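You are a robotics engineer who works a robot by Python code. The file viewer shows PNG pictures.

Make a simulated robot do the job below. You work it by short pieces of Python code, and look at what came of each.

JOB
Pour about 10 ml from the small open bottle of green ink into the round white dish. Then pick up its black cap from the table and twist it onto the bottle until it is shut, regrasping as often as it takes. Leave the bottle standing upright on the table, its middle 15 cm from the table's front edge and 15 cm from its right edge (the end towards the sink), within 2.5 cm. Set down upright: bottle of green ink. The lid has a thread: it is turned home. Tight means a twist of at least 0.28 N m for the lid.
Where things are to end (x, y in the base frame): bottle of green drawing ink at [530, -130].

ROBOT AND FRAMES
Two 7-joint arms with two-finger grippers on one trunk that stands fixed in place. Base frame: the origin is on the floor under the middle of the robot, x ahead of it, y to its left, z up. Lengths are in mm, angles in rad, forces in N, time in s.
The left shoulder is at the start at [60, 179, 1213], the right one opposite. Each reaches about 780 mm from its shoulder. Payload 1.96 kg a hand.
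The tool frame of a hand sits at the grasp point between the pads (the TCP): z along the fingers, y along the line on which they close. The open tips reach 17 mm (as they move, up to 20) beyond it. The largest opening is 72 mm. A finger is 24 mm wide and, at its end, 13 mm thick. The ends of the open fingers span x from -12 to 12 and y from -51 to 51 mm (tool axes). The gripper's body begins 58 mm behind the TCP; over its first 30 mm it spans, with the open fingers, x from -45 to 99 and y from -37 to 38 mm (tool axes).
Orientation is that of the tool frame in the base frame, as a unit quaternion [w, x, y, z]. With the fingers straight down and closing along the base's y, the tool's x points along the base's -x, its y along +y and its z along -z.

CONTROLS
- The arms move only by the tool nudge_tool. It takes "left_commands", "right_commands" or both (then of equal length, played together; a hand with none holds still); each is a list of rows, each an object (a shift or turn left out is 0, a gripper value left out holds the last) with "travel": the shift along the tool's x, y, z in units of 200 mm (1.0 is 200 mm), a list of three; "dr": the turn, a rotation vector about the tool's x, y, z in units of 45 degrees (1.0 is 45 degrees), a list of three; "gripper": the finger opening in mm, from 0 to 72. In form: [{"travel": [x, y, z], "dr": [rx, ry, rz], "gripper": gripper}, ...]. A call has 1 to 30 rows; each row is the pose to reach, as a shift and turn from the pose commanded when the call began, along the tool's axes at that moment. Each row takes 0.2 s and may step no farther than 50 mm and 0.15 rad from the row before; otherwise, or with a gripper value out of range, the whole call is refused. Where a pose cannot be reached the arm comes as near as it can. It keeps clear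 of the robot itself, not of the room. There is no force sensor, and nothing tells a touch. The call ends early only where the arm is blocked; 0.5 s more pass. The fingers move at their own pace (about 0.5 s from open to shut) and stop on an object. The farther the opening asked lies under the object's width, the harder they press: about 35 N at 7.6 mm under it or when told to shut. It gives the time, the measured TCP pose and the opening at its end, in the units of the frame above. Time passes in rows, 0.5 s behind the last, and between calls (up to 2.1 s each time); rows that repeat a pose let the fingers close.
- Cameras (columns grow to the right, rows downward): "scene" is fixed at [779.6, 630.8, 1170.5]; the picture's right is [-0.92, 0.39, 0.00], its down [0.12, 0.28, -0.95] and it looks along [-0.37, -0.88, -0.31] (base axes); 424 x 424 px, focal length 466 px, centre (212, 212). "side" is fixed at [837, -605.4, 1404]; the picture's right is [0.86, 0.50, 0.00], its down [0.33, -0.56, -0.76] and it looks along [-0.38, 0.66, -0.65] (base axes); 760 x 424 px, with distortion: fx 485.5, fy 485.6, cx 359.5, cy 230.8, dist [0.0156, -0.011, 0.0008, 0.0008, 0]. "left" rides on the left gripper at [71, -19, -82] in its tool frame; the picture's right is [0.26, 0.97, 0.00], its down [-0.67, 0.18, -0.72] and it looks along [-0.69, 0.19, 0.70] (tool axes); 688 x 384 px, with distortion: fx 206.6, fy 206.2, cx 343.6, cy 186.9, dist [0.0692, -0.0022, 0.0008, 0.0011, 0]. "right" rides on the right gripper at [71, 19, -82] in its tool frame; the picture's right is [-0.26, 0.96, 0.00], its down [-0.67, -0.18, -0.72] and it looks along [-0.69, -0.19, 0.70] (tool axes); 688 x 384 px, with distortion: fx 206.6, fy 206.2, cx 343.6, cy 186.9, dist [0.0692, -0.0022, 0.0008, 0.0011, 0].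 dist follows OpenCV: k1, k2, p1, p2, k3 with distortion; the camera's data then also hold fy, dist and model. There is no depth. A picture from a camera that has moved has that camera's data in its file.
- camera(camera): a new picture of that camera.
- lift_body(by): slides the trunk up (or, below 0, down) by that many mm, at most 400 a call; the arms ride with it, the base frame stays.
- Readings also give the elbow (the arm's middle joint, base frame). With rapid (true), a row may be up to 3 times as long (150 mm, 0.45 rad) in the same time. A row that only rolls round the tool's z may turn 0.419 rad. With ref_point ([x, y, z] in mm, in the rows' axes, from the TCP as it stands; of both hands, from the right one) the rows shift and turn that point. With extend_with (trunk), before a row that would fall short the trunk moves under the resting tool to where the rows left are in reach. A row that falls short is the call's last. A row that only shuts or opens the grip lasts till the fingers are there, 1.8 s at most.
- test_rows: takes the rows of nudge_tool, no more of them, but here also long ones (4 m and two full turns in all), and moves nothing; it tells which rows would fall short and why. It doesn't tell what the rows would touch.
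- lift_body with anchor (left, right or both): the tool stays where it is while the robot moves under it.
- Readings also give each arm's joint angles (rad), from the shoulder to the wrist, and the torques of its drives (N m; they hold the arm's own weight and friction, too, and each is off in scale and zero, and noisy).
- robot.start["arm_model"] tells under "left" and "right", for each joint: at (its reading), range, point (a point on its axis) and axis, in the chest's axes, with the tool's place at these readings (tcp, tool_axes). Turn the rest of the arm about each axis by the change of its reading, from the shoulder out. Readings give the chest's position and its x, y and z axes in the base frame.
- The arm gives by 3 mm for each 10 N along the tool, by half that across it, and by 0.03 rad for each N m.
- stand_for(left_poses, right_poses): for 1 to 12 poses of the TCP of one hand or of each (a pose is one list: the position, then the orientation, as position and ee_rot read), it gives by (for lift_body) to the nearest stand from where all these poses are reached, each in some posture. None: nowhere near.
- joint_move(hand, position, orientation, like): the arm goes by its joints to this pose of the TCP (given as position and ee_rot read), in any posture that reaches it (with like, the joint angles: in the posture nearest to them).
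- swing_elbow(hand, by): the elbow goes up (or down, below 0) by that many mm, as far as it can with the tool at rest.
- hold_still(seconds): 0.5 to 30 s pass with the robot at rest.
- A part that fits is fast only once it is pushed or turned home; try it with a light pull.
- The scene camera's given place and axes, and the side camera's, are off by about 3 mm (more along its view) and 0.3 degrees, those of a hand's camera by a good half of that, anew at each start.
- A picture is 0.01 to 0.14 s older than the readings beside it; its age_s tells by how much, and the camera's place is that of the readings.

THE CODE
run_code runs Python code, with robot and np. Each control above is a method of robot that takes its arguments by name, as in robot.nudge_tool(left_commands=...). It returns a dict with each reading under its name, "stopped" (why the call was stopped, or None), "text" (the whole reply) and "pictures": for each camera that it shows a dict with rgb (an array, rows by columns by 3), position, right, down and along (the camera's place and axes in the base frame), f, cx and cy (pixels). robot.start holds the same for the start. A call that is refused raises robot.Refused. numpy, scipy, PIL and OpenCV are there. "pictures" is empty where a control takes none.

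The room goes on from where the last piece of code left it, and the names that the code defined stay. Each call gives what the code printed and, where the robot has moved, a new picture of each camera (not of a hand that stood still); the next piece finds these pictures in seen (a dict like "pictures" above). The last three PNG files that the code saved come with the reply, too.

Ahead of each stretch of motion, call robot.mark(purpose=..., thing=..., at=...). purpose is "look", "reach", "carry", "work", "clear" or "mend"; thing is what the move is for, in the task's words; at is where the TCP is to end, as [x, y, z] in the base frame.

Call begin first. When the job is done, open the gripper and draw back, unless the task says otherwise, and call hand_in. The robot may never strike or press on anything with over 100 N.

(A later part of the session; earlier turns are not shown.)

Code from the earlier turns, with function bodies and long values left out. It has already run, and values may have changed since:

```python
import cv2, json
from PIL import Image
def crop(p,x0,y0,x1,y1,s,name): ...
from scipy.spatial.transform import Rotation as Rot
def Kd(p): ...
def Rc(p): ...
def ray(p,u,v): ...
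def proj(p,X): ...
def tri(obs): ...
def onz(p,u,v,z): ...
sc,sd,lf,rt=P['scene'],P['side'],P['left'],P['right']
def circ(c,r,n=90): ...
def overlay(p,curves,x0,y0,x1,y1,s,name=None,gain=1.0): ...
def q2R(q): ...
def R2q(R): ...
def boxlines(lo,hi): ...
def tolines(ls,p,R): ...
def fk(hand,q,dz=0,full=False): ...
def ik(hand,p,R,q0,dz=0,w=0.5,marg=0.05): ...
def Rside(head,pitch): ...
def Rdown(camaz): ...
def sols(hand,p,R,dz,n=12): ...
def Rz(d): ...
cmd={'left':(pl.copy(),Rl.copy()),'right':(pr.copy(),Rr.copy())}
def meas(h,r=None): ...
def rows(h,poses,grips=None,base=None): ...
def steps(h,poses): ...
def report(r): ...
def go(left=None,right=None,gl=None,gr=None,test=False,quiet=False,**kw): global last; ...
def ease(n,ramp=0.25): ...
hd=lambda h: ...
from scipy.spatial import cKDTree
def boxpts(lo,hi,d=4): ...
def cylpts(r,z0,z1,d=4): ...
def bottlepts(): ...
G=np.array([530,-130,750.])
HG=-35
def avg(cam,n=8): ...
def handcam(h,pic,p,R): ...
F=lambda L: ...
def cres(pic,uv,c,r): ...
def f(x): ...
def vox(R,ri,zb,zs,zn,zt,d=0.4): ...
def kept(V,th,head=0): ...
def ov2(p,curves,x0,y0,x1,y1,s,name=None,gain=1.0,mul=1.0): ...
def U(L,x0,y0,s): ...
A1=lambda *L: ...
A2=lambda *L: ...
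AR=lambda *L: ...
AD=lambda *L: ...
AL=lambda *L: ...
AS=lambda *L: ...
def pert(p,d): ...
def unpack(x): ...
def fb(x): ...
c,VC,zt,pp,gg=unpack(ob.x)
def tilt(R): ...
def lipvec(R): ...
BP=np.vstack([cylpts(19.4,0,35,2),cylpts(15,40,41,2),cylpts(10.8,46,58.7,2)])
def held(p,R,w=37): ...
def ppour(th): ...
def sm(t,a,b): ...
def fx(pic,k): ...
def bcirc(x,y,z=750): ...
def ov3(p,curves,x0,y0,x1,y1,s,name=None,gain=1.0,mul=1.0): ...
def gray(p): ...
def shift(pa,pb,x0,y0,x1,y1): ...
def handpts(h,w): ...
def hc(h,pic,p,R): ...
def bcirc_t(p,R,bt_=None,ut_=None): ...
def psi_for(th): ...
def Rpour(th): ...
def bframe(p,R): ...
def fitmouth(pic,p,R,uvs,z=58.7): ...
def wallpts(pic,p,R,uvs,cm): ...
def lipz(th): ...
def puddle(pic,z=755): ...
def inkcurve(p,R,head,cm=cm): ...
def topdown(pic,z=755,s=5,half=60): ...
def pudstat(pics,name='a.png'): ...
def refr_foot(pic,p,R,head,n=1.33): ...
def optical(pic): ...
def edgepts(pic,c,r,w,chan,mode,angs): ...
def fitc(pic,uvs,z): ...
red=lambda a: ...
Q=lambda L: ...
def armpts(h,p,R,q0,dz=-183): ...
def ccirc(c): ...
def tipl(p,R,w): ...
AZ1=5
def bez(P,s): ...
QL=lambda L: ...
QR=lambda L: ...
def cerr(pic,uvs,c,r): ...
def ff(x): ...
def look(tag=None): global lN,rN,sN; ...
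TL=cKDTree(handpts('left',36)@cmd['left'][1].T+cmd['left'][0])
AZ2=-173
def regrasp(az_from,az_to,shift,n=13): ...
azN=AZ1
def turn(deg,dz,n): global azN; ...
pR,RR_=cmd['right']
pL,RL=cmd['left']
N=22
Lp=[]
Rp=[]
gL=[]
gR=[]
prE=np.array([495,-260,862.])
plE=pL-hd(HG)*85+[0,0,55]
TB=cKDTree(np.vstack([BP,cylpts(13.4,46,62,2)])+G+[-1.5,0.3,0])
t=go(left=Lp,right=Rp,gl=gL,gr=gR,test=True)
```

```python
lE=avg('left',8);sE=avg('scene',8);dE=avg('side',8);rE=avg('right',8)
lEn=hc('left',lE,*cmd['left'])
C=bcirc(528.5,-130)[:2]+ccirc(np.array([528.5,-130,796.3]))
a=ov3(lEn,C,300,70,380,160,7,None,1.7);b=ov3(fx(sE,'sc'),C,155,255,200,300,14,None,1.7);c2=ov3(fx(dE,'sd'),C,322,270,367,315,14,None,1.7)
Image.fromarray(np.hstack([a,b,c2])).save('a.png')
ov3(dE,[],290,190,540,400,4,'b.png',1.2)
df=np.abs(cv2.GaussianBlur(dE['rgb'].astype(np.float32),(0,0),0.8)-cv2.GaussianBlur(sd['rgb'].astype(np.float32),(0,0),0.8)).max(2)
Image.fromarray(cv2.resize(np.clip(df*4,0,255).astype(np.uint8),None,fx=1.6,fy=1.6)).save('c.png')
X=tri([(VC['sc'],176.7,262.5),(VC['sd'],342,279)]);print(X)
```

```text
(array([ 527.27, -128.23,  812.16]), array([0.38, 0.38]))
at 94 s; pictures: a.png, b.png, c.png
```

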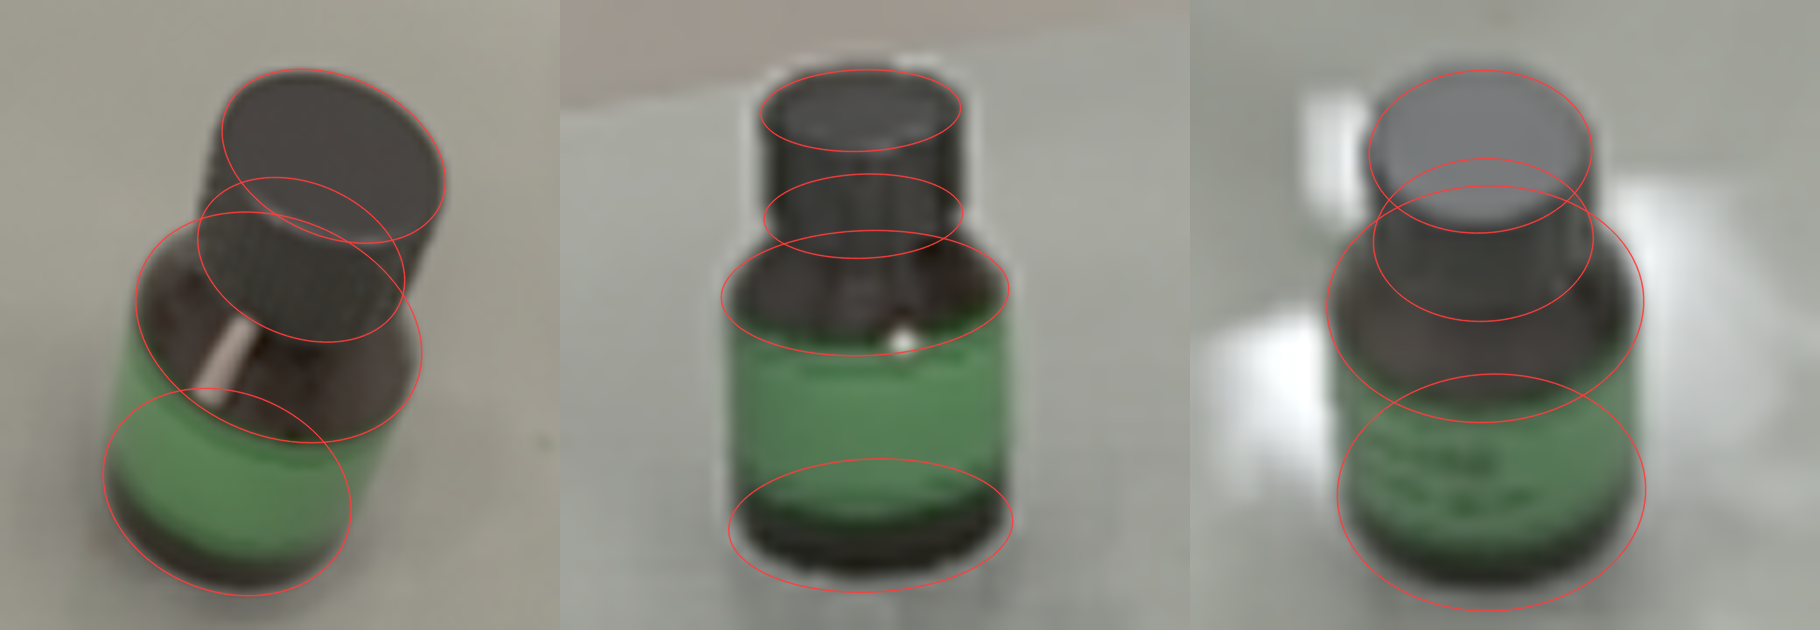

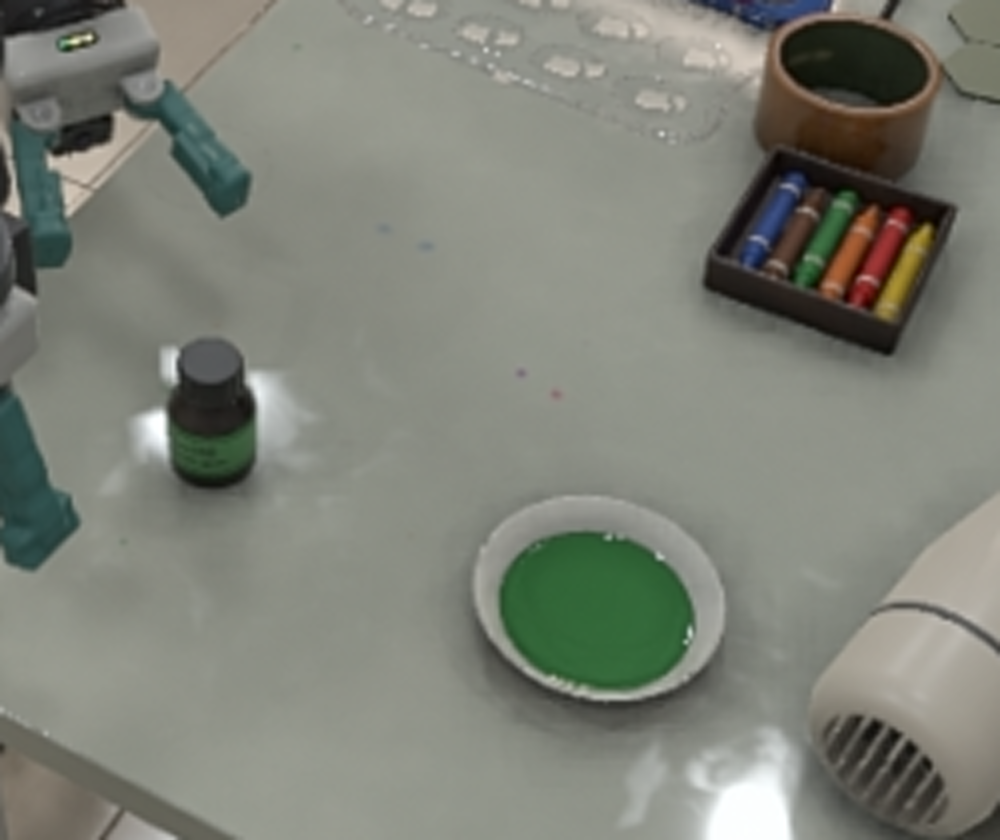

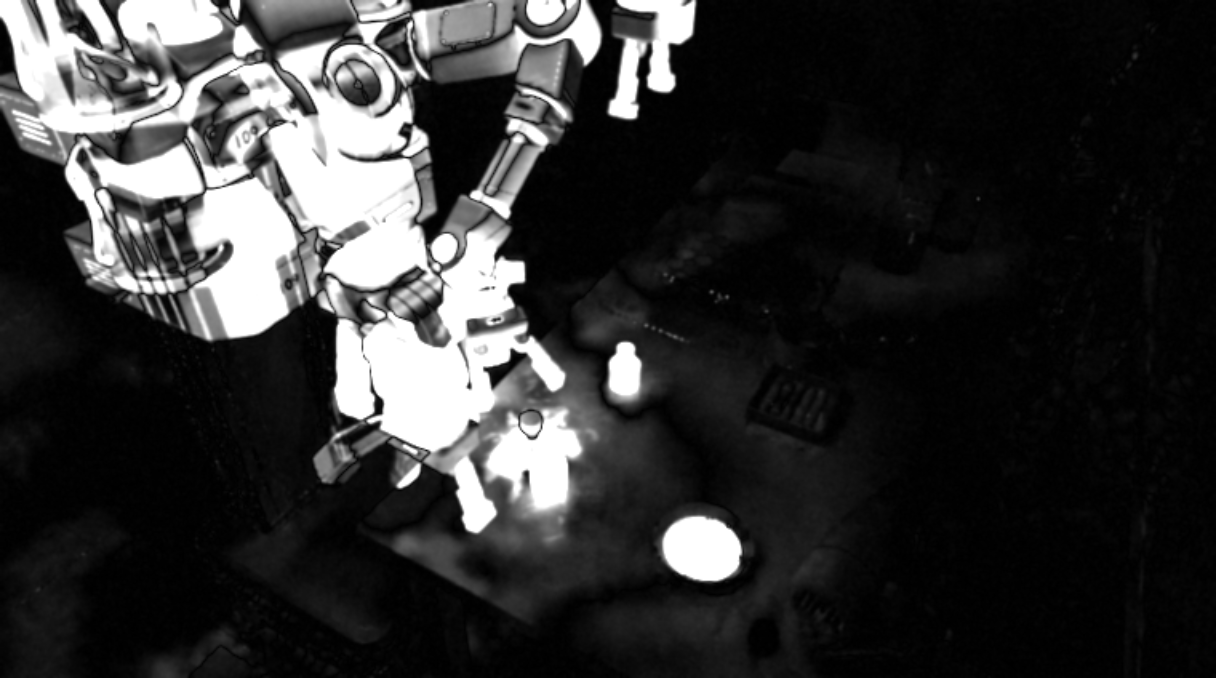

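Request:
hand_in()

```text
Handed in.
```

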